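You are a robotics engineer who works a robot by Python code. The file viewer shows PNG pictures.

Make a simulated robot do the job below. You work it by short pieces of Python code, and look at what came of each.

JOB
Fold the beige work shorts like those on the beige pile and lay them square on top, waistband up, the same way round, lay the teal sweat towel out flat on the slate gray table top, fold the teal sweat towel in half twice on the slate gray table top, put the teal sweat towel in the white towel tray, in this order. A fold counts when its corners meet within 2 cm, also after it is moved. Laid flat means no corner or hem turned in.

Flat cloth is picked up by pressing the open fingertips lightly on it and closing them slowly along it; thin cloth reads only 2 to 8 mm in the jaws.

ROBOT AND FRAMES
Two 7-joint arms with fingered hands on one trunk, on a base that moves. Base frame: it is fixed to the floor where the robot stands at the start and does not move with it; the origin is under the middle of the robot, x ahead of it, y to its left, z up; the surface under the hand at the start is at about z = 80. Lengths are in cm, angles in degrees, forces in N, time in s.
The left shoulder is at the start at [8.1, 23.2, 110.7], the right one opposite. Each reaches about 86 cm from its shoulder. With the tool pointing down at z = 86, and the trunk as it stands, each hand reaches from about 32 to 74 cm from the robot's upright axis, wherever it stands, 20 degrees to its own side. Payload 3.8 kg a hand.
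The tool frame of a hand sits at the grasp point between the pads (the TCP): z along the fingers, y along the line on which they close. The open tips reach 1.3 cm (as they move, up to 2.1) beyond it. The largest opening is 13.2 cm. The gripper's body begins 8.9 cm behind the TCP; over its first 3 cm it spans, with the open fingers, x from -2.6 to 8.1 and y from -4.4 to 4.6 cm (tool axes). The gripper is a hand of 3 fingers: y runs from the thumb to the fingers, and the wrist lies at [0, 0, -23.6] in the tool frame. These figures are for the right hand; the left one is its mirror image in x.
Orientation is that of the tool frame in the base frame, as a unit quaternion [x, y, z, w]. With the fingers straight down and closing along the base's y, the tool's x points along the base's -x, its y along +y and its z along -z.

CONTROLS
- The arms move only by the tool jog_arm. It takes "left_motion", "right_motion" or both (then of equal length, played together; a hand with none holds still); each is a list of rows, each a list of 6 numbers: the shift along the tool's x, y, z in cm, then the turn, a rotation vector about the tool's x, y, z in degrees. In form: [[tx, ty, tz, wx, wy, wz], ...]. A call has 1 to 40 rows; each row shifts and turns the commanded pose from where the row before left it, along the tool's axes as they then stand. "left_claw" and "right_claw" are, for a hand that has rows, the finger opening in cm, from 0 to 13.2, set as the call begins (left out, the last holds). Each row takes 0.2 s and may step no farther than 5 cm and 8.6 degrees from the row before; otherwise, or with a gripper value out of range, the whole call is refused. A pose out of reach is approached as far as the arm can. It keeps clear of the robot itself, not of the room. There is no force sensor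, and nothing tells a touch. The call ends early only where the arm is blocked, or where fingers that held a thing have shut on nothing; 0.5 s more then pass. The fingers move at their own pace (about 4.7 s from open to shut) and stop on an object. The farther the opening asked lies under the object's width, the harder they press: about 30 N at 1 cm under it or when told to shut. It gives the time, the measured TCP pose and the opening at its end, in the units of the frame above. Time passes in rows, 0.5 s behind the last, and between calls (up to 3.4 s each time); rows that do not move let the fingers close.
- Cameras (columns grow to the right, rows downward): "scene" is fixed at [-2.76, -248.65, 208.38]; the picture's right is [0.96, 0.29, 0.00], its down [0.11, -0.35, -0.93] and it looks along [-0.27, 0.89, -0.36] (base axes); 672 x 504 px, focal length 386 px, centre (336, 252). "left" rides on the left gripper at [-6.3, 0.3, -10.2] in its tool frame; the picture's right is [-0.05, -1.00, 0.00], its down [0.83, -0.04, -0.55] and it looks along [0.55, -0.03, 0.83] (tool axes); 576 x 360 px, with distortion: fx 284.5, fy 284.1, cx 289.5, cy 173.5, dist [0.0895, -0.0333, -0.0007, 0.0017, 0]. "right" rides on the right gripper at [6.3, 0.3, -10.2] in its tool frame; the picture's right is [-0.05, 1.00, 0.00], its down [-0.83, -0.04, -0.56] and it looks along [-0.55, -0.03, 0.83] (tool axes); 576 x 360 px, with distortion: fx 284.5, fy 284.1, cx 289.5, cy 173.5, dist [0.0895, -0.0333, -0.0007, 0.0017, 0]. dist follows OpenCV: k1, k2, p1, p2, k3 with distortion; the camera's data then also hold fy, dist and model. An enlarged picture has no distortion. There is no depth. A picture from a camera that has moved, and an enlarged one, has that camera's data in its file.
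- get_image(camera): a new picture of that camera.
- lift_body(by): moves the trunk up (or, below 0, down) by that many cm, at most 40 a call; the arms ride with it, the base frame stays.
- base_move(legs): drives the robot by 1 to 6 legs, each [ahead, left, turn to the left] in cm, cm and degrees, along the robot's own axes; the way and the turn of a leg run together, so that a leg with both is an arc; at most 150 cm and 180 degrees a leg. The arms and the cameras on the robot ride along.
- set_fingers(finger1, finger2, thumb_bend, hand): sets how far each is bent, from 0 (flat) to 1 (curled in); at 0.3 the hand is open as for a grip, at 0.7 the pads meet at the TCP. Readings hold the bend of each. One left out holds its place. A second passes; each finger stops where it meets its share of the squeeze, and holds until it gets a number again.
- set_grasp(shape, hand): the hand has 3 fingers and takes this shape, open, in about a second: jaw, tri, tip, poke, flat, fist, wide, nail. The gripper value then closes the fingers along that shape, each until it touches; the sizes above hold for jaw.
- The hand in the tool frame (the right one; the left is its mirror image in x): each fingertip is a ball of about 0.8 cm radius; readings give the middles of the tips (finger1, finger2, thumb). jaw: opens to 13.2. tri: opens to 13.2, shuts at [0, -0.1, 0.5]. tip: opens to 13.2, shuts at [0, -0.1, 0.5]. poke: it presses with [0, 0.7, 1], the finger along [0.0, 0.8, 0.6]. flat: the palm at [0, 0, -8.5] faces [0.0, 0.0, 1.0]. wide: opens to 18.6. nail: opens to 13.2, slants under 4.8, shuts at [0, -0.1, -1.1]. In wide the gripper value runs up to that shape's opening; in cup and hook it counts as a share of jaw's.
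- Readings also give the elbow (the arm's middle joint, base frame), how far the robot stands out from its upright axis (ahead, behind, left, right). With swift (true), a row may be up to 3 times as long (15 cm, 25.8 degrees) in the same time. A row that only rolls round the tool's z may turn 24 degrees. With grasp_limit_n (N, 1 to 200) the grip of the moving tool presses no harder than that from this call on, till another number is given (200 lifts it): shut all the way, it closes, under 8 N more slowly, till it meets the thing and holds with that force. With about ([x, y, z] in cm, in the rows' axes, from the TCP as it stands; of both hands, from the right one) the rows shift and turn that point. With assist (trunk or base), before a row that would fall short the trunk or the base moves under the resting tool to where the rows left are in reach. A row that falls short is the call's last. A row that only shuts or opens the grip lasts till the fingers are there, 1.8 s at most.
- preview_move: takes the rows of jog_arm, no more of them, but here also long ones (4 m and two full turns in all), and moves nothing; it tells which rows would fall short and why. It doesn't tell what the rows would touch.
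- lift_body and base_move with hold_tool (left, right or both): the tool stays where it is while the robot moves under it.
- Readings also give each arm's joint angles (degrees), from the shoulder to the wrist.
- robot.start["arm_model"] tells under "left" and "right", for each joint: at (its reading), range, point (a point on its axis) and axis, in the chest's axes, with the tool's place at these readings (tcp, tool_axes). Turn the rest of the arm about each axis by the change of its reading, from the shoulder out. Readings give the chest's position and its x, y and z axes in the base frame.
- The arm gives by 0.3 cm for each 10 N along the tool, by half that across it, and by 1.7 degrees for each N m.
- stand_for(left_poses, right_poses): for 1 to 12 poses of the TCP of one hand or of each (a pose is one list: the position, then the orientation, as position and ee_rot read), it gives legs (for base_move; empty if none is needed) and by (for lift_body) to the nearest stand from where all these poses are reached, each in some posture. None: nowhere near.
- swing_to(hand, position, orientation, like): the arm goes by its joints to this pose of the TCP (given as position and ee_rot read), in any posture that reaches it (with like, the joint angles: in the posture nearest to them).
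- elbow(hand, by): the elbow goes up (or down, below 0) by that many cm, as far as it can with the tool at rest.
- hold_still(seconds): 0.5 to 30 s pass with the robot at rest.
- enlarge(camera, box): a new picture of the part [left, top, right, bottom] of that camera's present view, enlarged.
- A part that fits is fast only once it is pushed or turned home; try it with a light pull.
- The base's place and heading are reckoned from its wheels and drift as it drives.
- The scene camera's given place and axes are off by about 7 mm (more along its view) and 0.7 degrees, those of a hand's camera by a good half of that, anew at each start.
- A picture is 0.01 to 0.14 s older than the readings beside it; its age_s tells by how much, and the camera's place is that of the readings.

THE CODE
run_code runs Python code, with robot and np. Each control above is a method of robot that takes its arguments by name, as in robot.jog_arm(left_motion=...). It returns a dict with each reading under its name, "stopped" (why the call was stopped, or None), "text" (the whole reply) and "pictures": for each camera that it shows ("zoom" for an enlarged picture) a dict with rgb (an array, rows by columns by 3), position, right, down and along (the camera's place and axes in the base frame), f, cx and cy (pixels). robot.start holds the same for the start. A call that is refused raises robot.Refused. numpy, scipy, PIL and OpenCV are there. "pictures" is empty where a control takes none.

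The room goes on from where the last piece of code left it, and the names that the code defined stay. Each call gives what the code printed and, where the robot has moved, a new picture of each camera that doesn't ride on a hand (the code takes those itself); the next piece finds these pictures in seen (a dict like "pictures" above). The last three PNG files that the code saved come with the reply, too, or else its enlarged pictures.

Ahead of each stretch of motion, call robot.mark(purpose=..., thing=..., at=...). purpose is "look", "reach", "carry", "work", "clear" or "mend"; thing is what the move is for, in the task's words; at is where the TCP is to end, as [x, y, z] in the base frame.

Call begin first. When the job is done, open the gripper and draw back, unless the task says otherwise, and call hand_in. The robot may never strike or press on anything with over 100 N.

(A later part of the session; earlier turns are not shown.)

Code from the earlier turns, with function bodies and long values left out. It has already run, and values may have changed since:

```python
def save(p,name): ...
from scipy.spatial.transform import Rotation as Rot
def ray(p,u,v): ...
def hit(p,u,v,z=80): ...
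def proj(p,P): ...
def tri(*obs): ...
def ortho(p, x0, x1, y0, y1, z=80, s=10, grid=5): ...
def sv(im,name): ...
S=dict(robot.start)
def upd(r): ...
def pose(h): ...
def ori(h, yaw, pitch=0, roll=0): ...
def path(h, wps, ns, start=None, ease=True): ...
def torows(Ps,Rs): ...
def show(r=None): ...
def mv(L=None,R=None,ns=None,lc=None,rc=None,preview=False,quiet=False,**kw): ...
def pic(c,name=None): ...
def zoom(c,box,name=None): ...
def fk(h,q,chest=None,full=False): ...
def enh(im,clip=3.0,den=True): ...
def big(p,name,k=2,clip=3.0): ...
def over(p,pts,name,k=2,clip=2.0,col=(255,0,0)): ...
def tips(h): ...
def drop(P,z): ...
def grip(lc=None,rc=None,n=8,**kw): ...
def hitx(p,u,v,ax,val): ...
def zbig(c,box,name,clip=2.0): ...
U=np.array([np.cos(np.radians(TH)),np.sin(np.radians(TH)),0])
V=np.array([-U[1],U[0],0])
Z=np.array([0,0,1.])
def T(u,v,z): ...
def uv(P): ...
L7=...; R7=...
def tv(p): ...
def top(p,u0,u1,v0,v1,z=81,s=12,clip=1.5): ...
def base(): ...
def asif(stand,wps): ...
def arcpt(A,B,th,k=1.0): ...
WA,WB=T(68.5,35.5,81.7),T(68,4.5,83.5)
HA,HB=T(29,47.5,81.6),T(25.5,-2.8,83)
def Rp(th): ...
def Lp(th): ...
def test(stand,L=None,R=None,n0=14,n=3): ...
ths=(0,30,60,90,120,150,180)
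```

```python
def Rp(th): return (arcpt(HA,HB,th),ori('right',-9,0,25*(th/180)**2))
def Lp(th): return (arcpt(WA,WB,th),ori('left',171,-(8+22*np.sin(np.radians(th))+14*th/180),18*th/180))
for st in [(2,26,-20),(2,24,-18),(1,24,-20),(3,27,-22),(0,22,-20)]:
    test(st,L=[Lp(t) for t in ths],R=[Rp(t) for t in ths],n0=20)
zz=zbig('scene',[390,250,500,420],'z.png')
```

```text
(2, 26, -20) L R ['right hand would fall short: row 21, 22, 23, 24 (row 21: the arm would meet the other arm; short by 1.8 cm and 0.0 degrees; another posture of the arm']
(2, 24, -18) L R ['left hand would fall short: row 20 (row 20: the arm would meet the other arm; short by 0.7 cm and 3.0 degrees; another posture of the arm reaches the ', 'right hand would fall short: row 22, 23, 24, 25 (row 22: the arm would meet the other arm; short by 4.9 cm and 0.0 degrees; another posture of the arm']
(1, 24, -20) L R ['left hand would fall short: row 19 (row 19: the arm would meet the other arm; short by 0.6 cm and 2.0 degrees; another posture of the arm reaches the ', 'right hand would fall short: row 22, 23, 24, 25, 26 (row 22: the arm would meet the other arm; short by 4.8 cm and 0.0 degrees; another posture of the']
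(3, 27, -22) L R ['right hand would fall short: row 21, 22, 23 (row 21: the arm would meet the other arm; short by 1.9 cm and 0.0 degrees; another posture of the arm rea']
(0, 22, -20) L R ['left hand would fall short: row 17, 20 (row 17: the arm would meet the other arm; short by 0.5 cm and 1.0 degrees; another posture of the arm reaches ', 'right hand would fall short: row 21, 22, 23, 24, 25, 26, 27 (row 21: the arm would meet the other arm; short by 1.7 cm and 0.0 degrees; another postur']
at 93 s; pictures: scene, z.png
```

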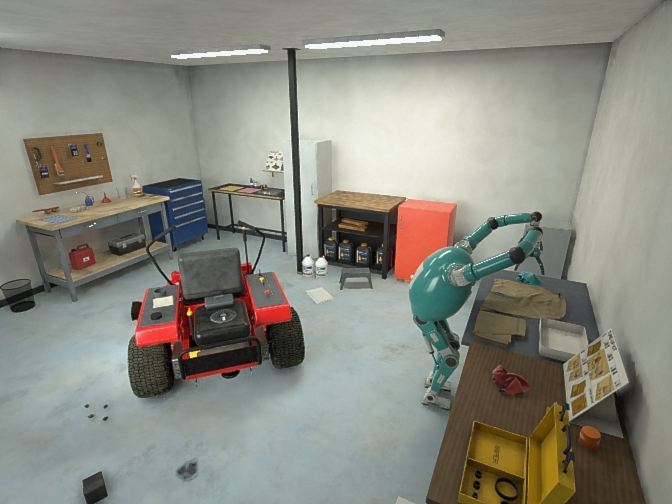

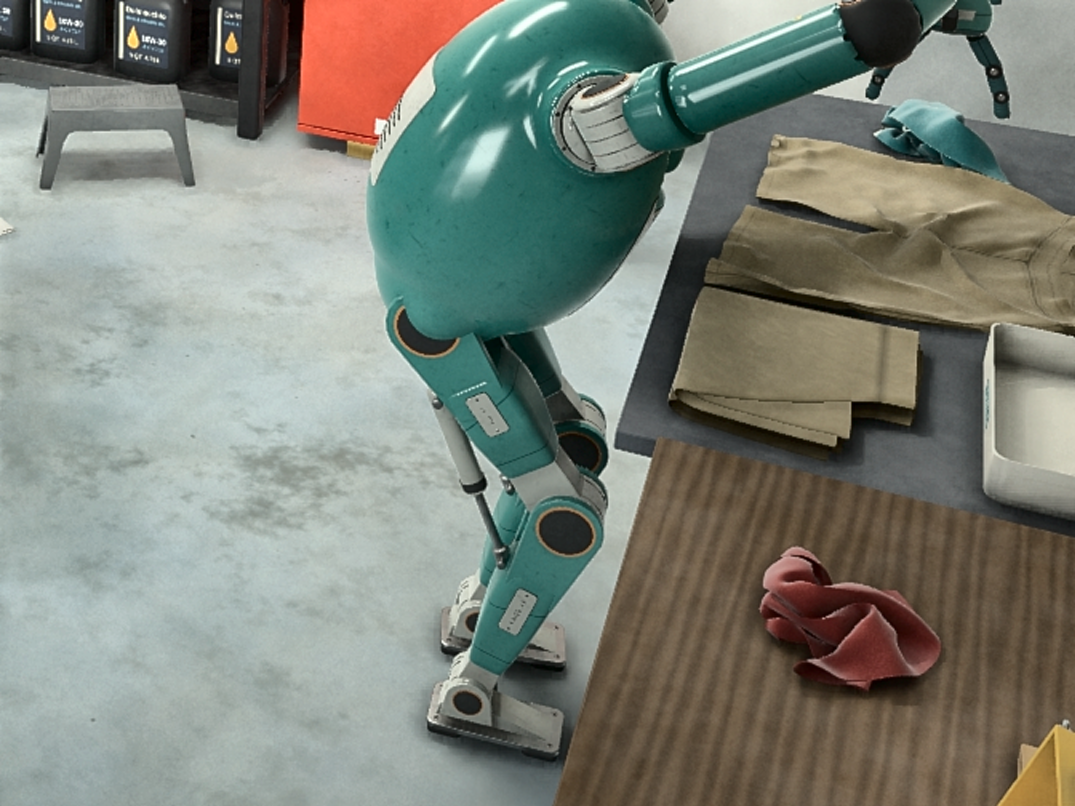

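```python
def Rp(th): return (arcpt(HA,HB,th),ori('right',-9,0,np.interp(th,[0,30,60,120,180],[0,22,38,38,25])))
for st in [(5,30,-22),(6,30,-25),(6,34,-27),(4,27,-22),(7,28,-22)]:
    test(st,L=[Lp(t) for t in ths],R=[Rp(t) for t in ths],n0=20)
```

```text
(5, 30, -22) L R ['every row is in reach']
(6, 30, -25) L R ['every row is in reach']
(6, 34, -27) L R ['every row is in reach']
(4, 27, -22) L R ['every row is in reach']
(7, 28, -22) L R ['every row is in reach']
at 93 s; pictures: scene
```

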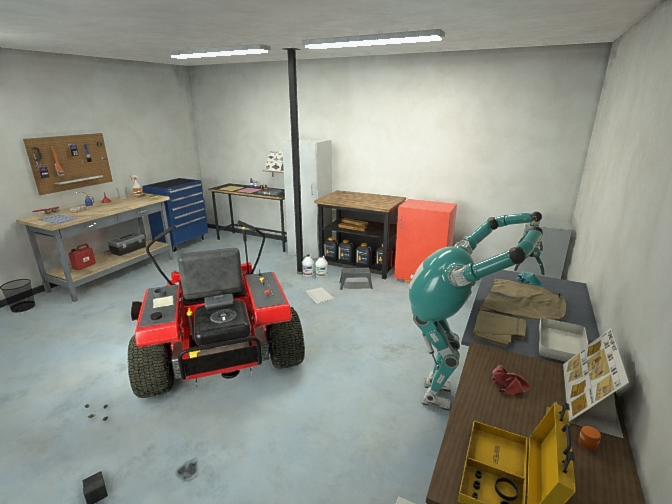

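```python
def goto(x,y,h):
    b=base(); d=Rot.from_euler('z',-b[2],degrees=True).apply([x-b[0],y-b[1],0])[:2]; th=np.radians(h-b[2])
    if abs(th)>1e-3:
        Vm=np.array([[np.sin(th),-(1-np.cos(th))],[1-np.cos(th),np.sin(th)]])/th; d=np.linalg.solve(Vm,d)
    r=upd(robot.base_move(legs=[[float(d[0]),float(d[1]),float(h-b[2])]])); show(); return r
robot.mark(purpose='reach',thing='waistband of the beige work shorts',at=list(T(65.5,20.5,82)))
goto(6,29,-23)
Lw=[(T(64,24,97),ori('left',-105,0,0)),(T(65.3,20.6,89),ori('left',-99,0,0))]
r=mv(L=Lw,ns=[8,6],preview=True)
if 'every row is in reach' in r['text']:
    mv(L=Lw,ns=[8,6],lc=3.5)
    L8=pic('left'); R8=pic('right')
    over(L8,drop(tips('left'),81),'l.png'); over(R8,[],'r.png')
```

```text
left [ 68.91  42.01 112.04] y [-0.85  0.52  0.  ] z [ 0.07  0.12 -0.99] w 13.06 j [140.5, 79.6, -89.1, 78.5, -75.4, 111.7, 19.5] tips [[-1.28, 7.36, 0.53], [1.15, 7.45, 0.53], [-0.05, -7.52, 0.4]]
right [ 45.87   4.72 111.99] y [-0.85  0.53 -0.  ] z [-0.07 -0.13 -0.99] w 13.15 j [147.1, 48.8, -85.2, 84.8, 121.8, -106.8, -102.4] tips [[1.23, 7.44, 0.51], [-1.18, 7.4, 0.57], [0.04, -7.49, 0.39]]
t 96.6 stopped None base [6.14, 28.43, -22.9] chest [9.4, 27.36, 108.91]
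left_motion 14 max step 5.12 turn 2.28
every row is in reach
left fingertips at the last pose, as now bent (base frame): [[60.6, 12.6, 88.5], [60.2, 10.3, 88.5], [75.1, 9.1, 88.6]]
Traceback (most recent call last):
  File "code37", line 11, in <module>
    mv(L=Lw,ns=[8,6],lc=3.5)
    ~~^^^^^^^^^^^^^^^^^^^^^^
  File "code5", line 50, in mv
    r=upd(robot.jog_arm(**a,**kw))
          ~~~~~~~~~~~~~^^^^^^^^^^
Refused: row 4 steps farther than a row can; nothing moved
at 97 s; pictures: scene
```

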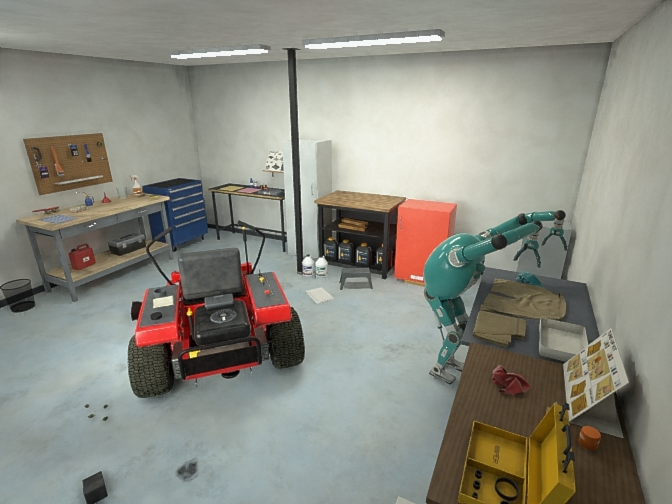

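```python
mv(L=Lw,ns=[12,6],lc=3.5)
L8=pic('left'); R8=pic('right')
over(L8,drop(tips('left'),81),'l.png'); sv(top(L8,50,80,0,40,s=22),'o1.png')
```

```text
left [67.71 10.25 89.03] y [-0.99  0.15  0.  ] z [-0.  0. -1.] w 3.46 j [123.2, 34.4, -94.9, 52.4, -70.2, 83.2, 56.0] tips [[-1.18, 2.54, 0.47], [1.2, 2.53, 0.51], [0.01, -2.65, 0.35]]
right [ 45.86   4.6  111.96] y [-0.85  0.53 -0.  ] z [-0.07 -0.12 -0.99] w 13.15 j [147.1, 48.8, -85.2, 84.8, 121.8, -106.8, -102.4] tips [[1.23, 7.44, 0.51], [-1.18, 7.4, 0.57], [0.04, -7.49, 0.39]]
t 100.6 stopped None base [6.11, 28.38, -22.9] chest [9.35, 27.21, 108.9]
at 101 s; pictures: scene, l.png, o1.png
```

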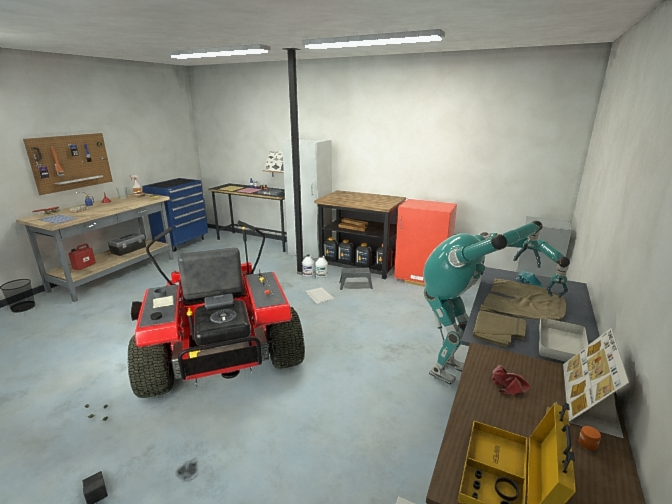

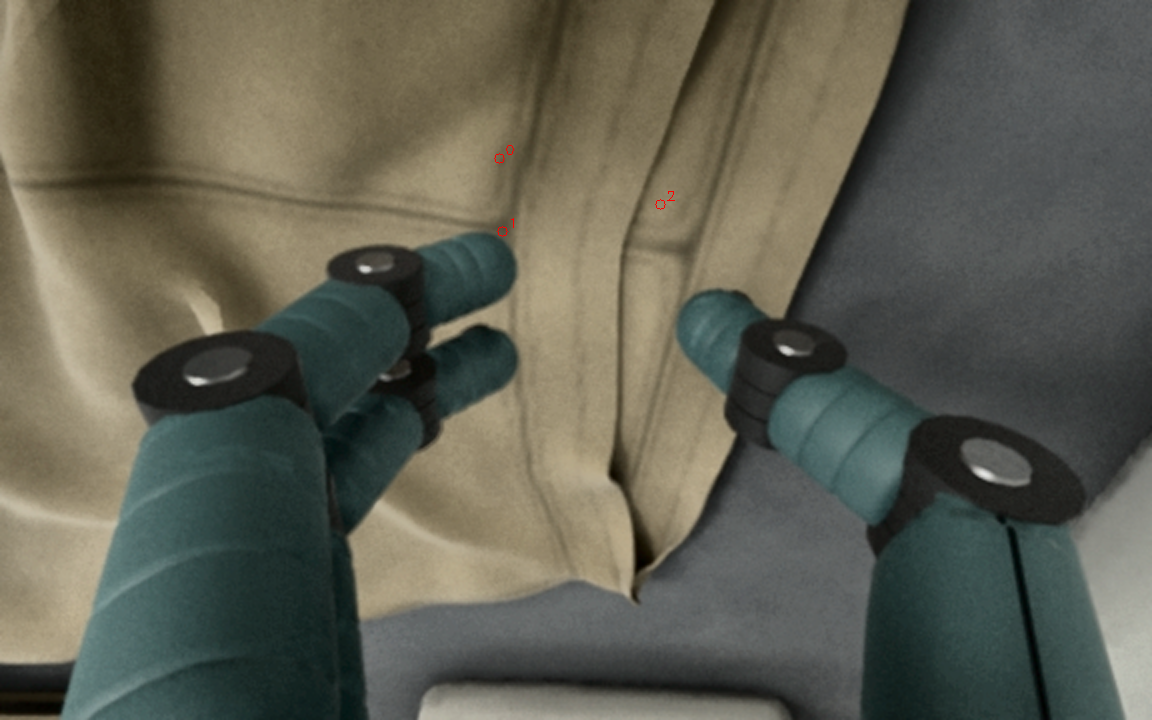

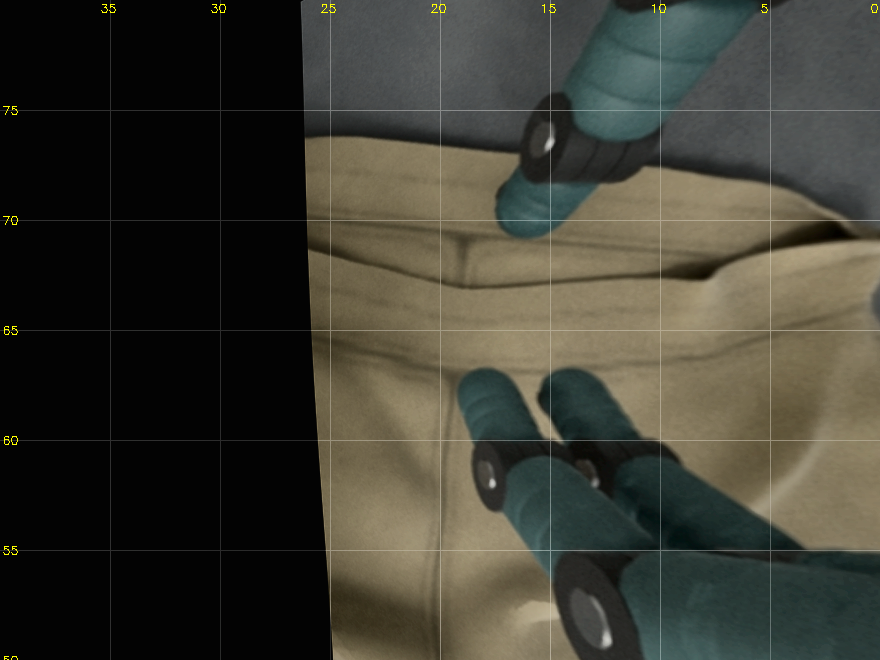

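```python
mv(L=[(T(65.2,19.4,84.5),None),(T(65.2,19.3,81.6),None)],ns=[3,4])
grip(lc=0,n=2)
robot.mark(purpose='work',thing='waistband of the beige work shorts',at=list(T(71.5,19,83)))
mv(L=[(T(66.5,19.2,83.5),None),(T(70,19,83.2),None)],ns=[3,4])
L8=pic('left'); over(L8,[],'l.png'); zz=zbig('scene',[480,268,580,335],'z.png')
```

```text
left [67.43  9.15 81.86] y [-0.99  0.16  0.  ] z [-0.  0. -1.] w 3.49 j [117.1, 29.9, -95.9, 49.0, -72.6, 77.5, 55.7] tips [[-1.18, 2.54, 0.47], [1.2, 2.53, 0.51], [0.01, -2.65, 0.35]]
right [ 45.78   4.63 111.98] y [-0.85  0.53 -0.  ] z [-0.07 -0.12 -0.99] w 13.15 j [147.1, 48.8, -85.2, 84.8, 121.8, -106.8, -102.4] tips [[1.23, 7.44, 0.51], [-1.18, 7.4, 0.57], [0.04, -7.49, 0.39]]
t 102.3 stopped None base [6.11, 28.38, -22.9] chest [9.28, 27.24, 108.92]
left [67.36  9.   81.84] y [-0.99  0.16 -0.  ] z [ 0.  0. -1.] w 0.54 j [117.3, 30.0, -96.1, 49.7, -72.9, 77.1, 56.2] tips [[-1.22, 0.68, 0.43], [1.22, 0.51, 0.3], [0.01, -0.63, 0.06]]
right [ 45.79   4.6  111.97] y [-0.85  0.53 -0.  ] z [-0.07 -0.12 -0.99] w 13.15 j [147.1, 48.8, -85.2, 84.8, 121.8, -106.8, -102.4] tips [[1.23, 7.44, 0.51], [-1.18, 7.4, 0.57], [0.04, -7.49, 0.39]]
t 104.8 stopped None base [6.11, 28.38, -22.9] chest [9.29, 27.22, 108.91]
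left [71.47  8.37 82.98] y [-0.99  0.16 -0.  ] z [ 0.  0. -1.] w 0.51 j [116.1, 14.3, -94.4, 11.9, -70.8, 85.1, 35.3] tips [[-1.22, 0.68, 0.43], [1.22, 0.51, 0.3], [0.01, -0.63, 0.06]]
right [ 45.84   4.6  111.98] y [-0.85  0.52 -0.  ] z [-0.07 -0.12 -0.99] w 13.15 j [147.2, 48.8, -85.2, 84.8, 121.9, -106.9, -102.4] tips [[1.23, 7.44, 0.51], [-1.18, 7.4, 0.57], [0.04, -7.49, 0.39]]
t 106.6 stopped None base [6.11, 28.38, -22.9] chest [9.36, 27.19, 108.87]
at 107 s; pictures: scene, l.png, z.png
```

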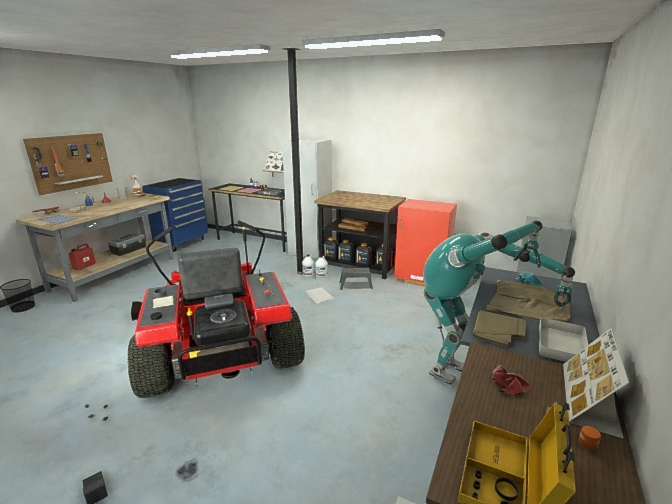

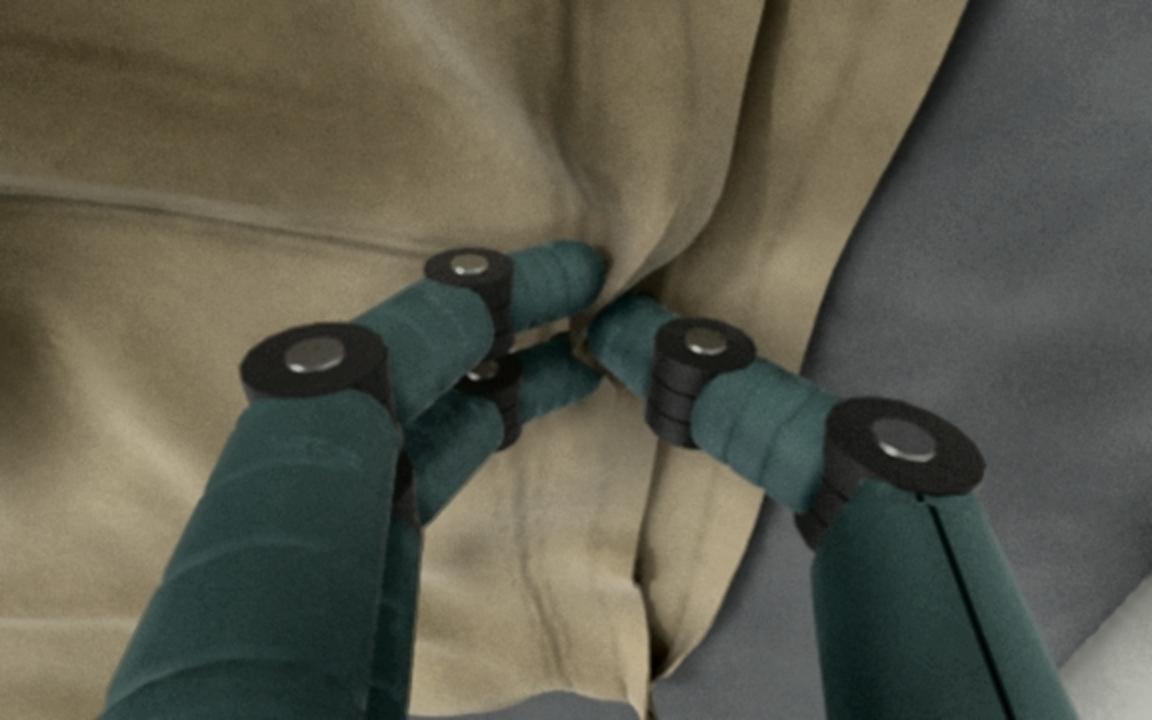

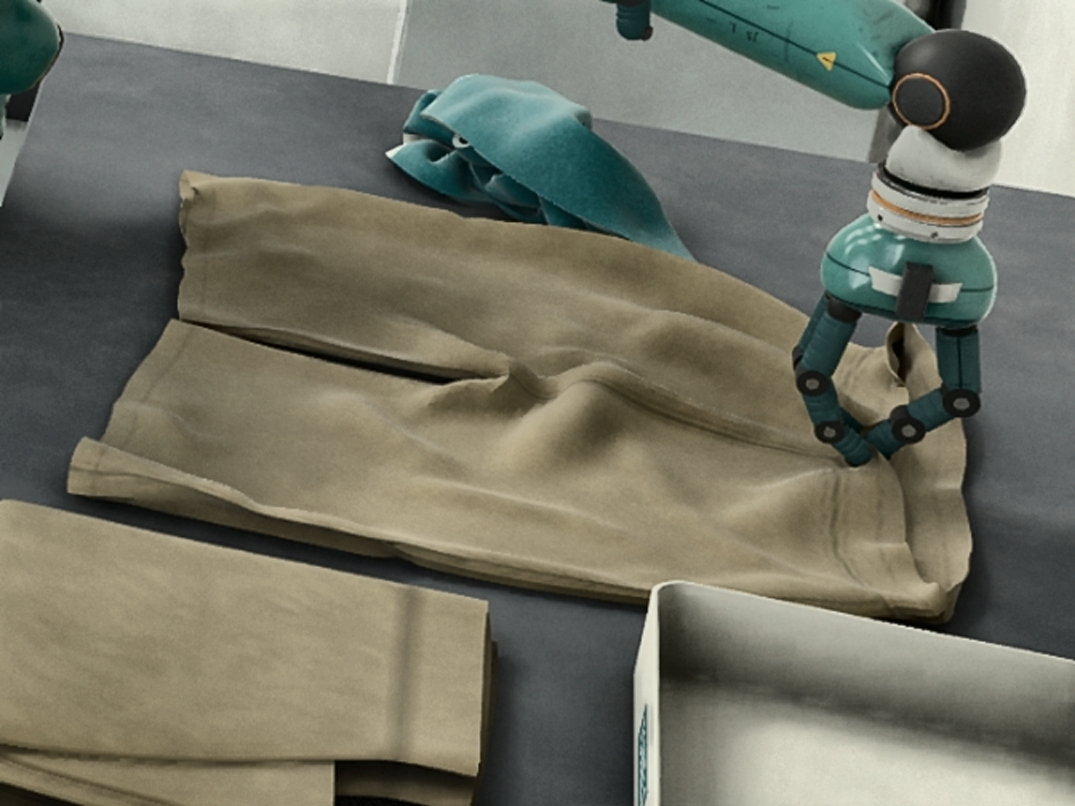

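```python
robot.mark(purpose='clear',thing='beige work shorts',at=list(T(66,24,92)))
grip(lc=4.5,n=1)
robot.mark(purpose='reach',thing='left corners of the beige work shorts',at=list(T(70,36,82)))
Lw=[(T(68,20,90),ori('left',-105,0,5)),(T(66,36,102),ori('left',-170,-10,0))]
Rw=[(T(42,14,111),ori('right',60,-5,0)),(T(28,34,101),ori('right',-9,0,10))]
r=mv(L=Lw,R=Rw,ns=[5,12],preview=True)
if 'every row is in reach' in r['text']:
    mv(L=Lw,R=Rw,ns=[5,12],lc=10,rc=10)
    L8=pic('left'); R8=pic('right')
    sv(top(L8,15,80,-15,60),'o1.png'); sv(top(R8,15,80,-15,60),'o2.png'); zz=zbig('scene',[470,268,580,340],'z.png')
```

```text
left [71.51  8.37 82.96] y [-0.99  0.16 -0.  ] z [ 0.  0. -1.] w 4.61 j [116.1, 14.3, -94.4, 12.0, -70.9, 85.0, 35.4] tips [[-1.16, 3.13, 0.45], [1.14, 3.11, 0.52], [0.01, -3.12, 0.34]]
right [ 45.84   4.59 111.95] y [-0.85  0.53 -0.  ] z [-0.07 -0.12 -0.99] w 13.15 j [147.2, 48.8, -85.2, 84.8, 121.9, -106.8, -102.4] tips [[1.23, 7.44, 0.51], [-1.18, 7.4, 0.57], [0.04, -7.49, 0.39]]
t 107.5 stopped None base [6.11, 28.38, -22.9] chest [9.36, 27.18, 108.87]
left_motion 17 max step 2.16 turn 5.45
right_motion 17 max step 2.88 turn 5.85
every row is in reach
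left fingertips at the last pose, as now bent (base frame): [[71.4, 28.7, 101.7], [69.1, 28.3, 101.3], [71.3, 22.3, 101.6]]
right fingertips at the last pose, as now bent (base frame): [[32.8, 36.8, 101.8], [35.2, 36.5, 101.8], [31.7, 22.1, 99.3]]
left [ 70.69  25.54 102.04] y [-0.17  0.99  0.  ] z [ 0.17  0.03 -0.98] w 9.89 j [131.4, 62.9, -89.3, 79.3, -78.8, 92.0, -13.7] tips [[-1.18, 5.83, 0.62], [1.2, 5.67, 0.6], [0.01, -5.85, 0.39]]
right [ 32.83  29.42 101.07] y [0.16 0.97 0.18] z [ 0.03  0.17 -0.98] w 9.86 j [152.6, 34.0, -83.0, 117.1, 124.3, -63.7, 6.9] tips [[1.11, 5.73, 0.48], [-1.18, 5.86, 0.49], [0.02, -5.96, 0.42]]
t 111.4 stopped None base [6.11, 28.39, -22.9] chest [9.35, 27.19, 108.83]
at 111 s; pictures: scene, o1.png, o2.png, z.png
```

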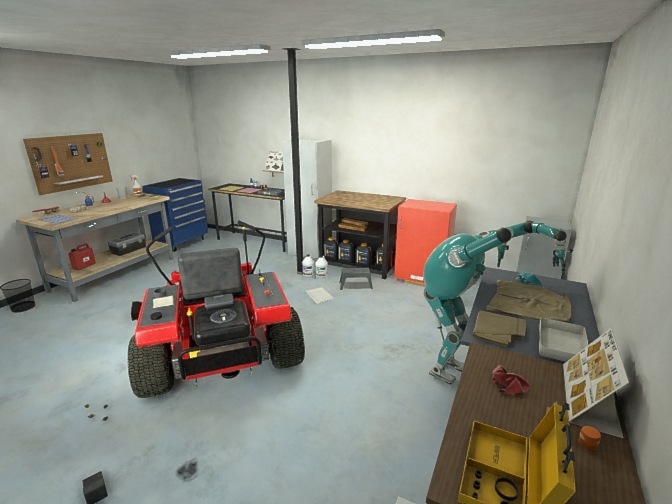

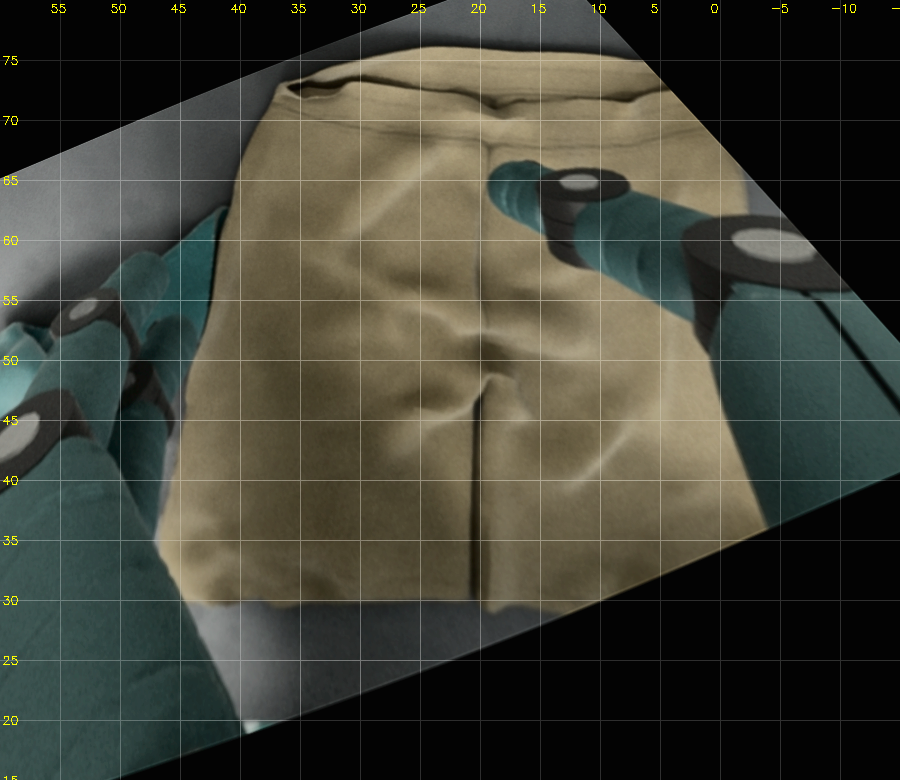

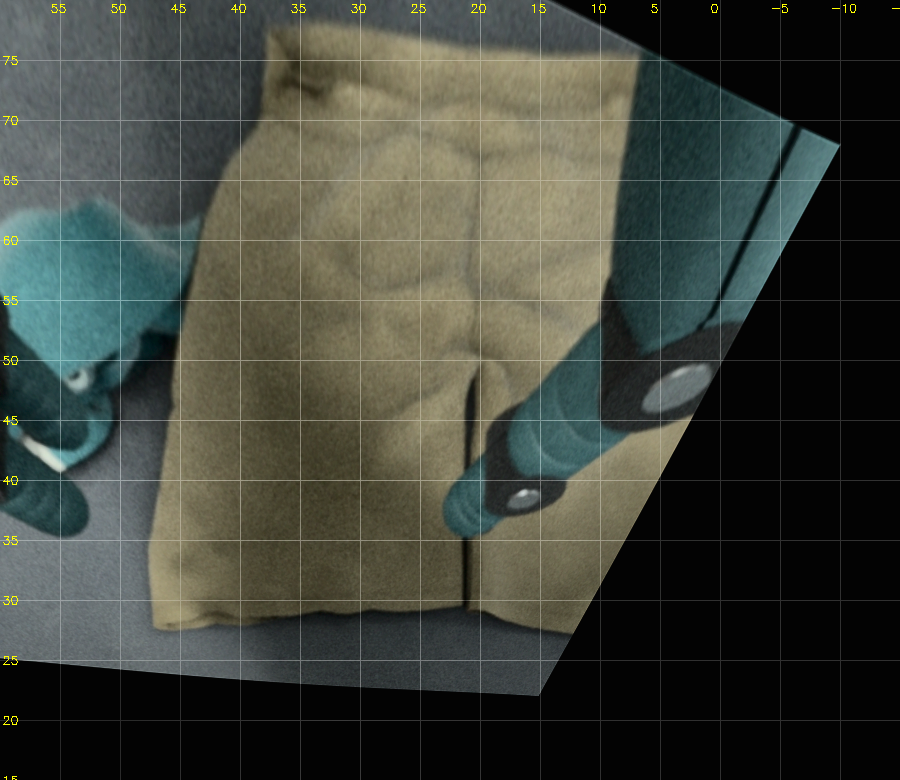

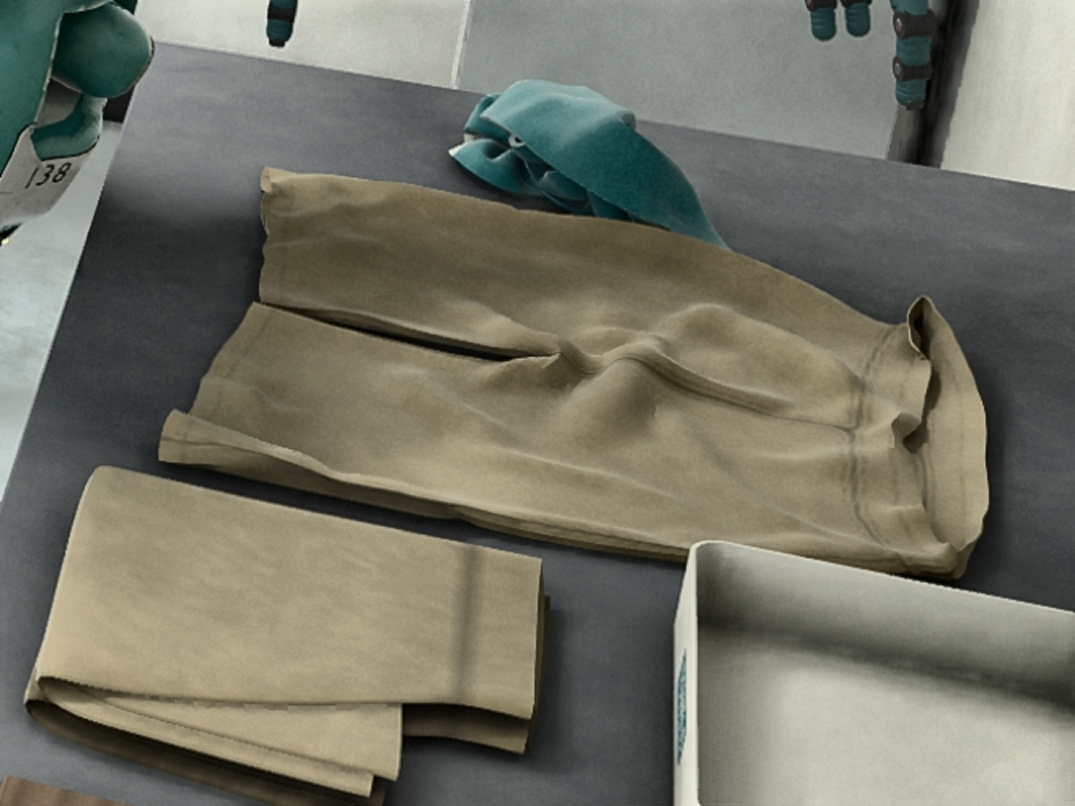

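```python
Lw=[(T(70.3,36.5,90),ori('left',165,-8,0))]
Rw=[(T(31,45.3,89.5),ori('right',-9,0,0))]
r=mv(L=Lw,R=Rw,ns=[10],preview=True)
if 'every row is in reach' in r['text']:
    mv(L=Lw,R=Rw,ns=[10],lc=5,rc=5)
    L9=pic('left'); R9=pic('right')
    over(L9,drop(tips('left'),81),'l.png'); over(R9,drop(tips('right'),81),'r.png')
    sv(np.hstack([top(L9,58,80,24,48,s=22),top(R9,22,44,34,58,s=22)]),'o1.png')
```

```text
left_motion 10 max step 1.69 turn 2.50
right_motion 10 max step 2.16 turn 1.01
every row is in reach
left fingertips at the last pose, as now bent (base frame): [[77.8, 30.5, 89.5], [75.4, 31.0, 89.2], [73.6, 19.5, 89.6]]
right fingertips at the last pose, as now bent (base frame): [[37.3, 45.9, 88.9], [39.6, 45.5, 89.0], [36.7, 34.1, 89.1]]
left [75.07 25.25 89.93] y [0.26 0.97 0.  ] z [ 0.13 -0.03 -0.99] w 4.9 j [117.8, 59.7, -90.0, 72.2, -81.4, 78.1, -44.6] tips [[-1.22, 3.37, 0.56], [1.21, 3.33, 0.48], [0.05, -3.4, 0.32]]
right [37.5  39.9  89.44] y [ 0.15  0.99 -0.  ] z [ 0. -0. -1.] w 4.96 j [148.9, 1.7, -91.2, 87.8, 118.9, -66.7, 4.7] tips [[1.19, 3.16, 0.52], [-1.16, 3.4, 0.49], [-0.01, -3.45, 0.36]]
t 113.8 stopped None base [6.11, 28.38, -22.9] chest [9.34, 27.21, 108.96]
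at 114 s; pictures: scene, l.png, r.png, o1.png
```

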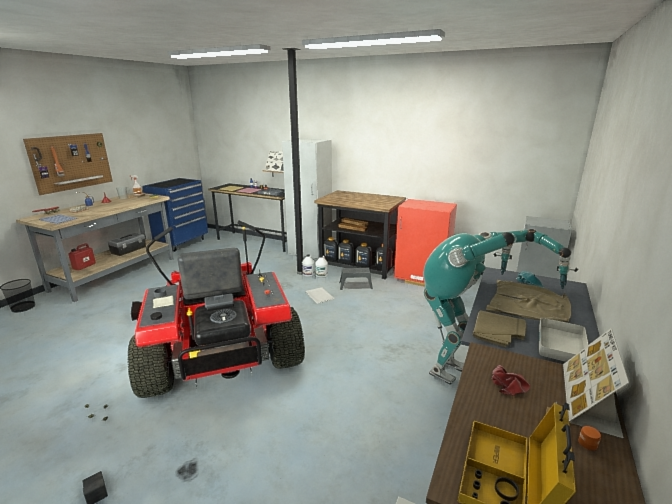

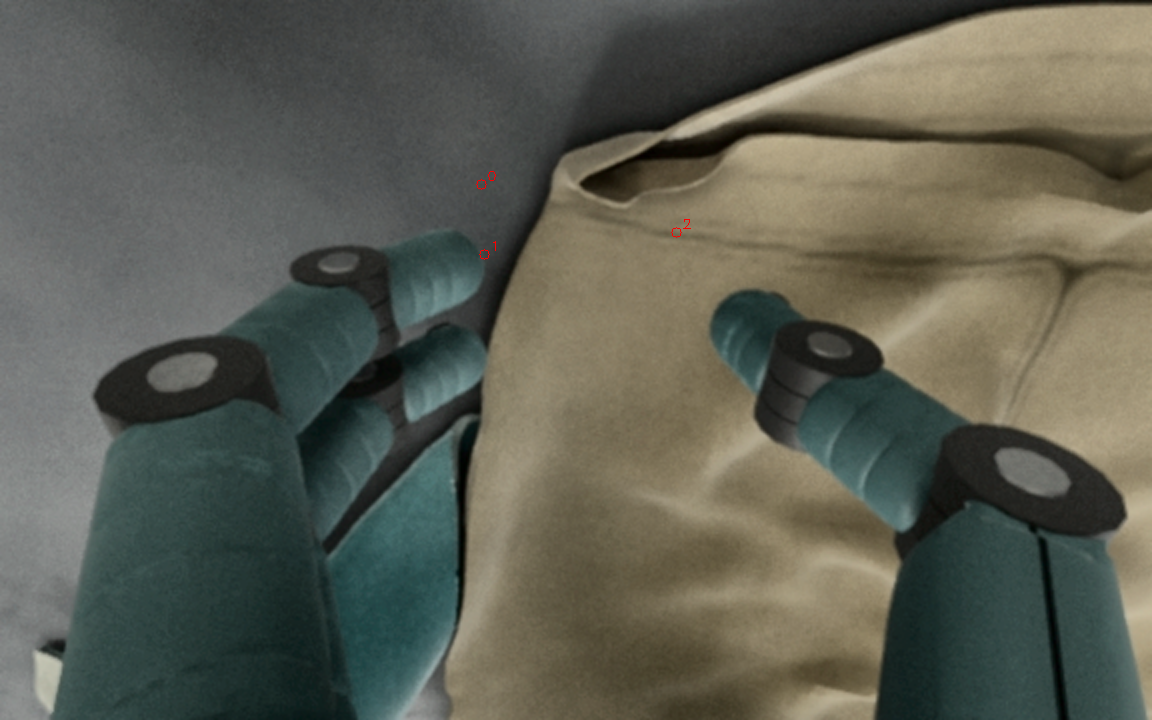

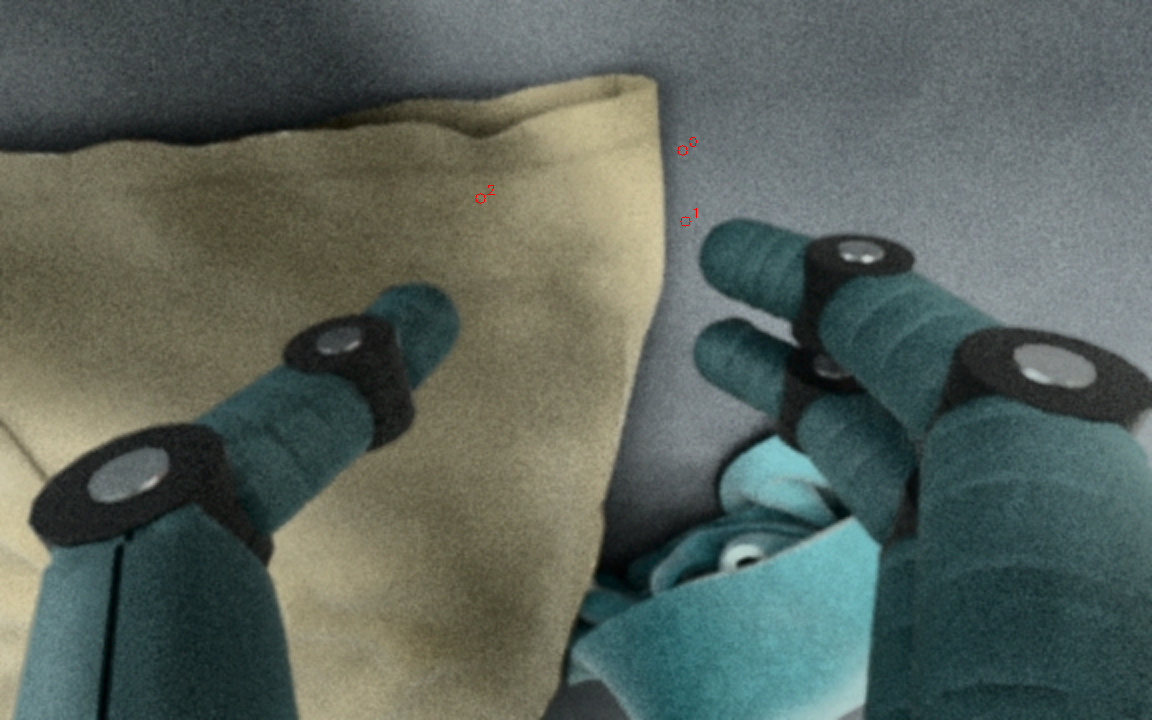

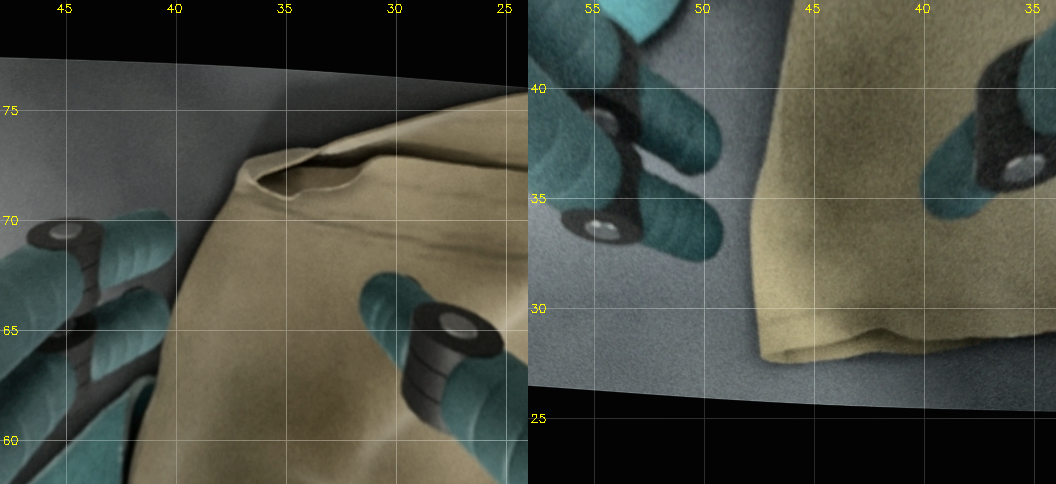

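```python
Lw=[(T(68,36.6,84.5),ori('left',168,-2,0)),(T(70.3,36.5,82.3),ori('left',171,0,0)),(T(71.2,36.3,81.45),ori('left',171,0,0))]
Rw=[(T(30.8,45.7,84.5),None),(T(30.7,45.8,82.3),None),(T(30.7,45.8,81.35),None)]
mv(L=Lw,R=Rw,ns=[4,3,3])
L9=pic('left'); R9=pic('right')
over(L9,tips('left'),'l.png'); over(R9,tips('right'),'r.png'); zz=zbig('scene',[470,268,580,340],'z.png')
```

```text
left [75.8  24.86 81.76] y [ 0.16  0.99 -0.01] z [-0.   -0.01 -1.  ] w 4.9 j [109.8, 50.2, -89.8, 55.4, -77.4, 78.1, -48.8] tips [[-1.22, 3.37, 0.56], [1.21, 3.33, 0.48], [0.13, -3.28, 0.41]]
right [37.37 40.62 81.49] y [ 0.15  0.99 -0.  ] z [ 0. -0. -1.] w 4.96 j [144.2, -5.1, -98.6, 85.6, 114.5, -59.0, 6.7] tips [[1.19, 3.16, 0.52], [-1.16, 3.4, 0.49], [-0.01, -3.45, 0.36]]
t 116.2 stopped None base [6.11, 28.38, -22.9] chest [9.26, 27.23, 108.95]
at 116 s; pictures: scene, l.png, r.png, z.png
```

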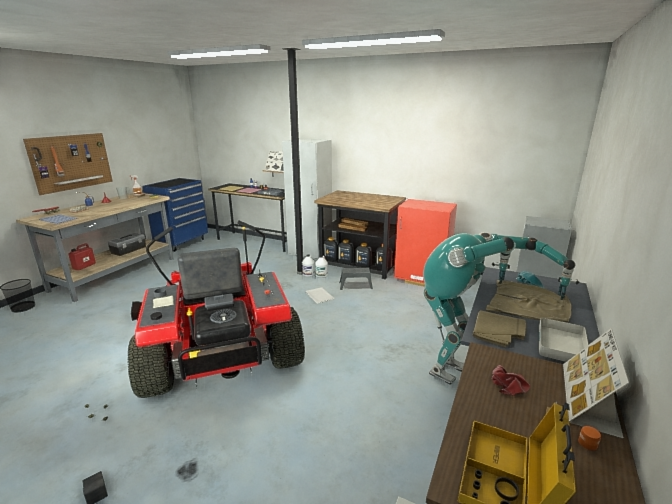

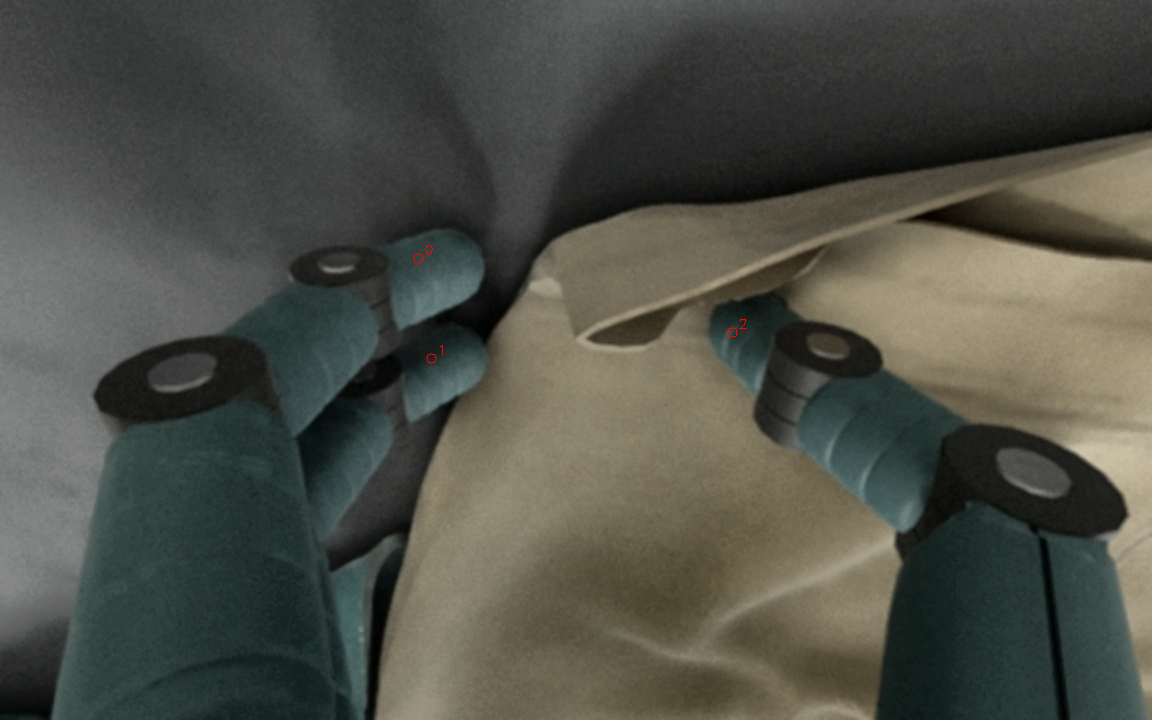

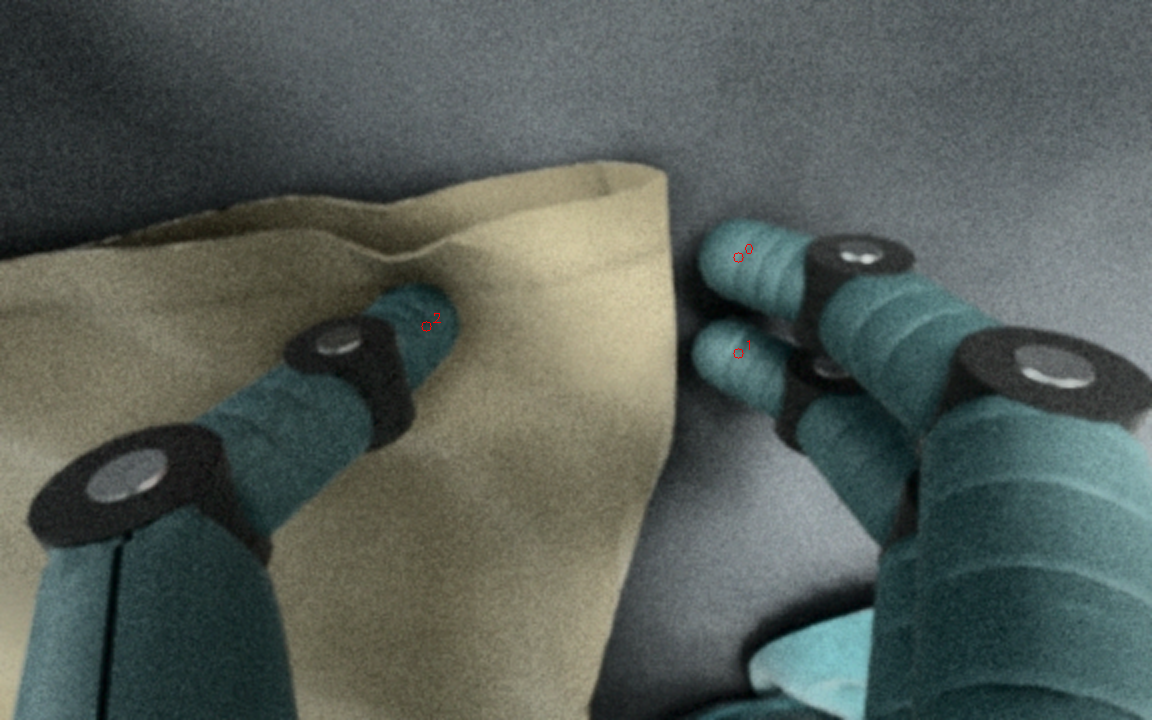

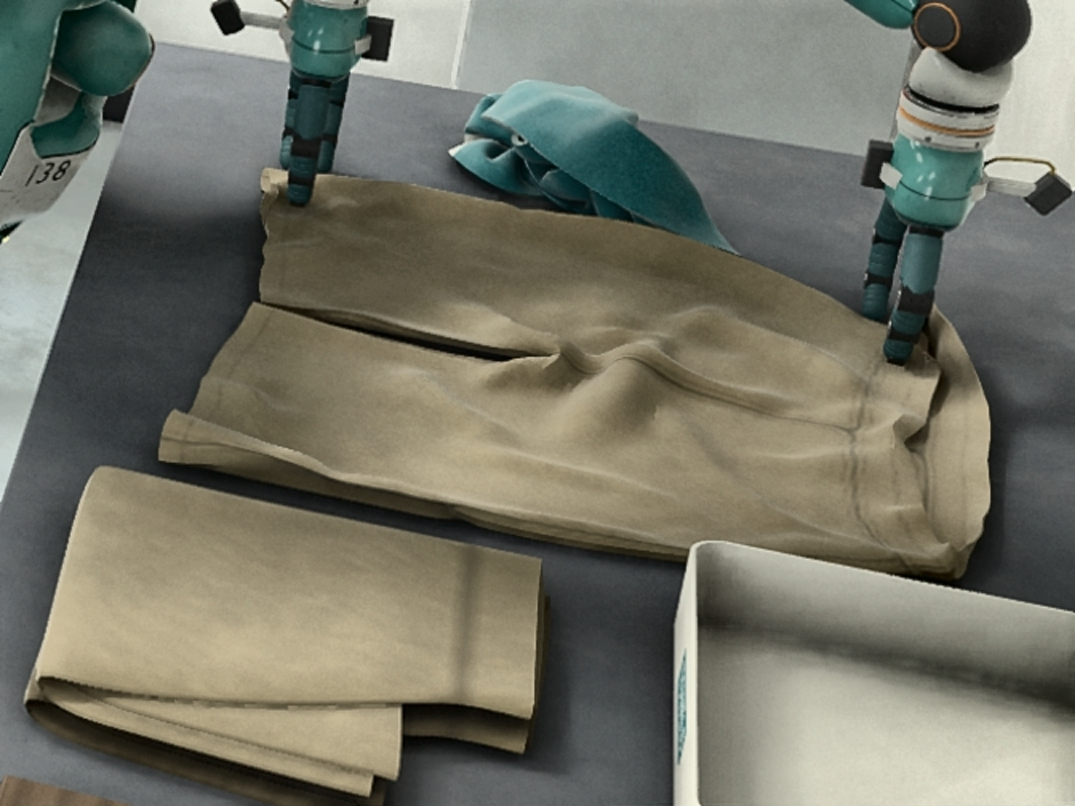

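```python
robot.mark(purpose='mend',thing='upturned waist corner of the beige work shorts',at=list(T(74.3,37.2,81.6)))
Lw=[(T(70.5,37.3,84.8),None),(T(72.8,37.6,84.6),None),(T(74.3,37.4,83.1),None),(T(74.5,37.2,81.6),None)]
mv(L=Lw,ns=[3,3,3,3])
L9=pic('left')
over(L9,tips('left'),'l.png'); zz=zbig('scene',[520,278,590,330],'z.png')
```

```text
left [78.86 25.72 83.47] y [ 0.16  0.99 -0.01] z [-0.   -0.01 -1.  ] w 4.99 j [120.9, 43.1, -120.7, 41.2, -48.7, 72.6, -62.7] tips [[-1.22, 3.37, 0.56], [1.21, 3.33, 0.48], [0.01, -3.41, 0.49]]
right [37.38 40.61 81.48] y [ 0.15  0.99 -0.  ] z [ 0. -0. -1.] w 5.02 j [144.2, -5.2, -98.6, 85.6, 114.6, -59.1, 6.7] tips [[1.2, 3.36, 0.54], [-1.16, 3.4, 0.49], [-0.01, -3.45, 0.36]]
t 119.0 stopped None base [6.11, 28.38, -22.9] chest [9.32, 27.18, 108.92]
at 119 s; pictures: scene, l.png, z.png
```

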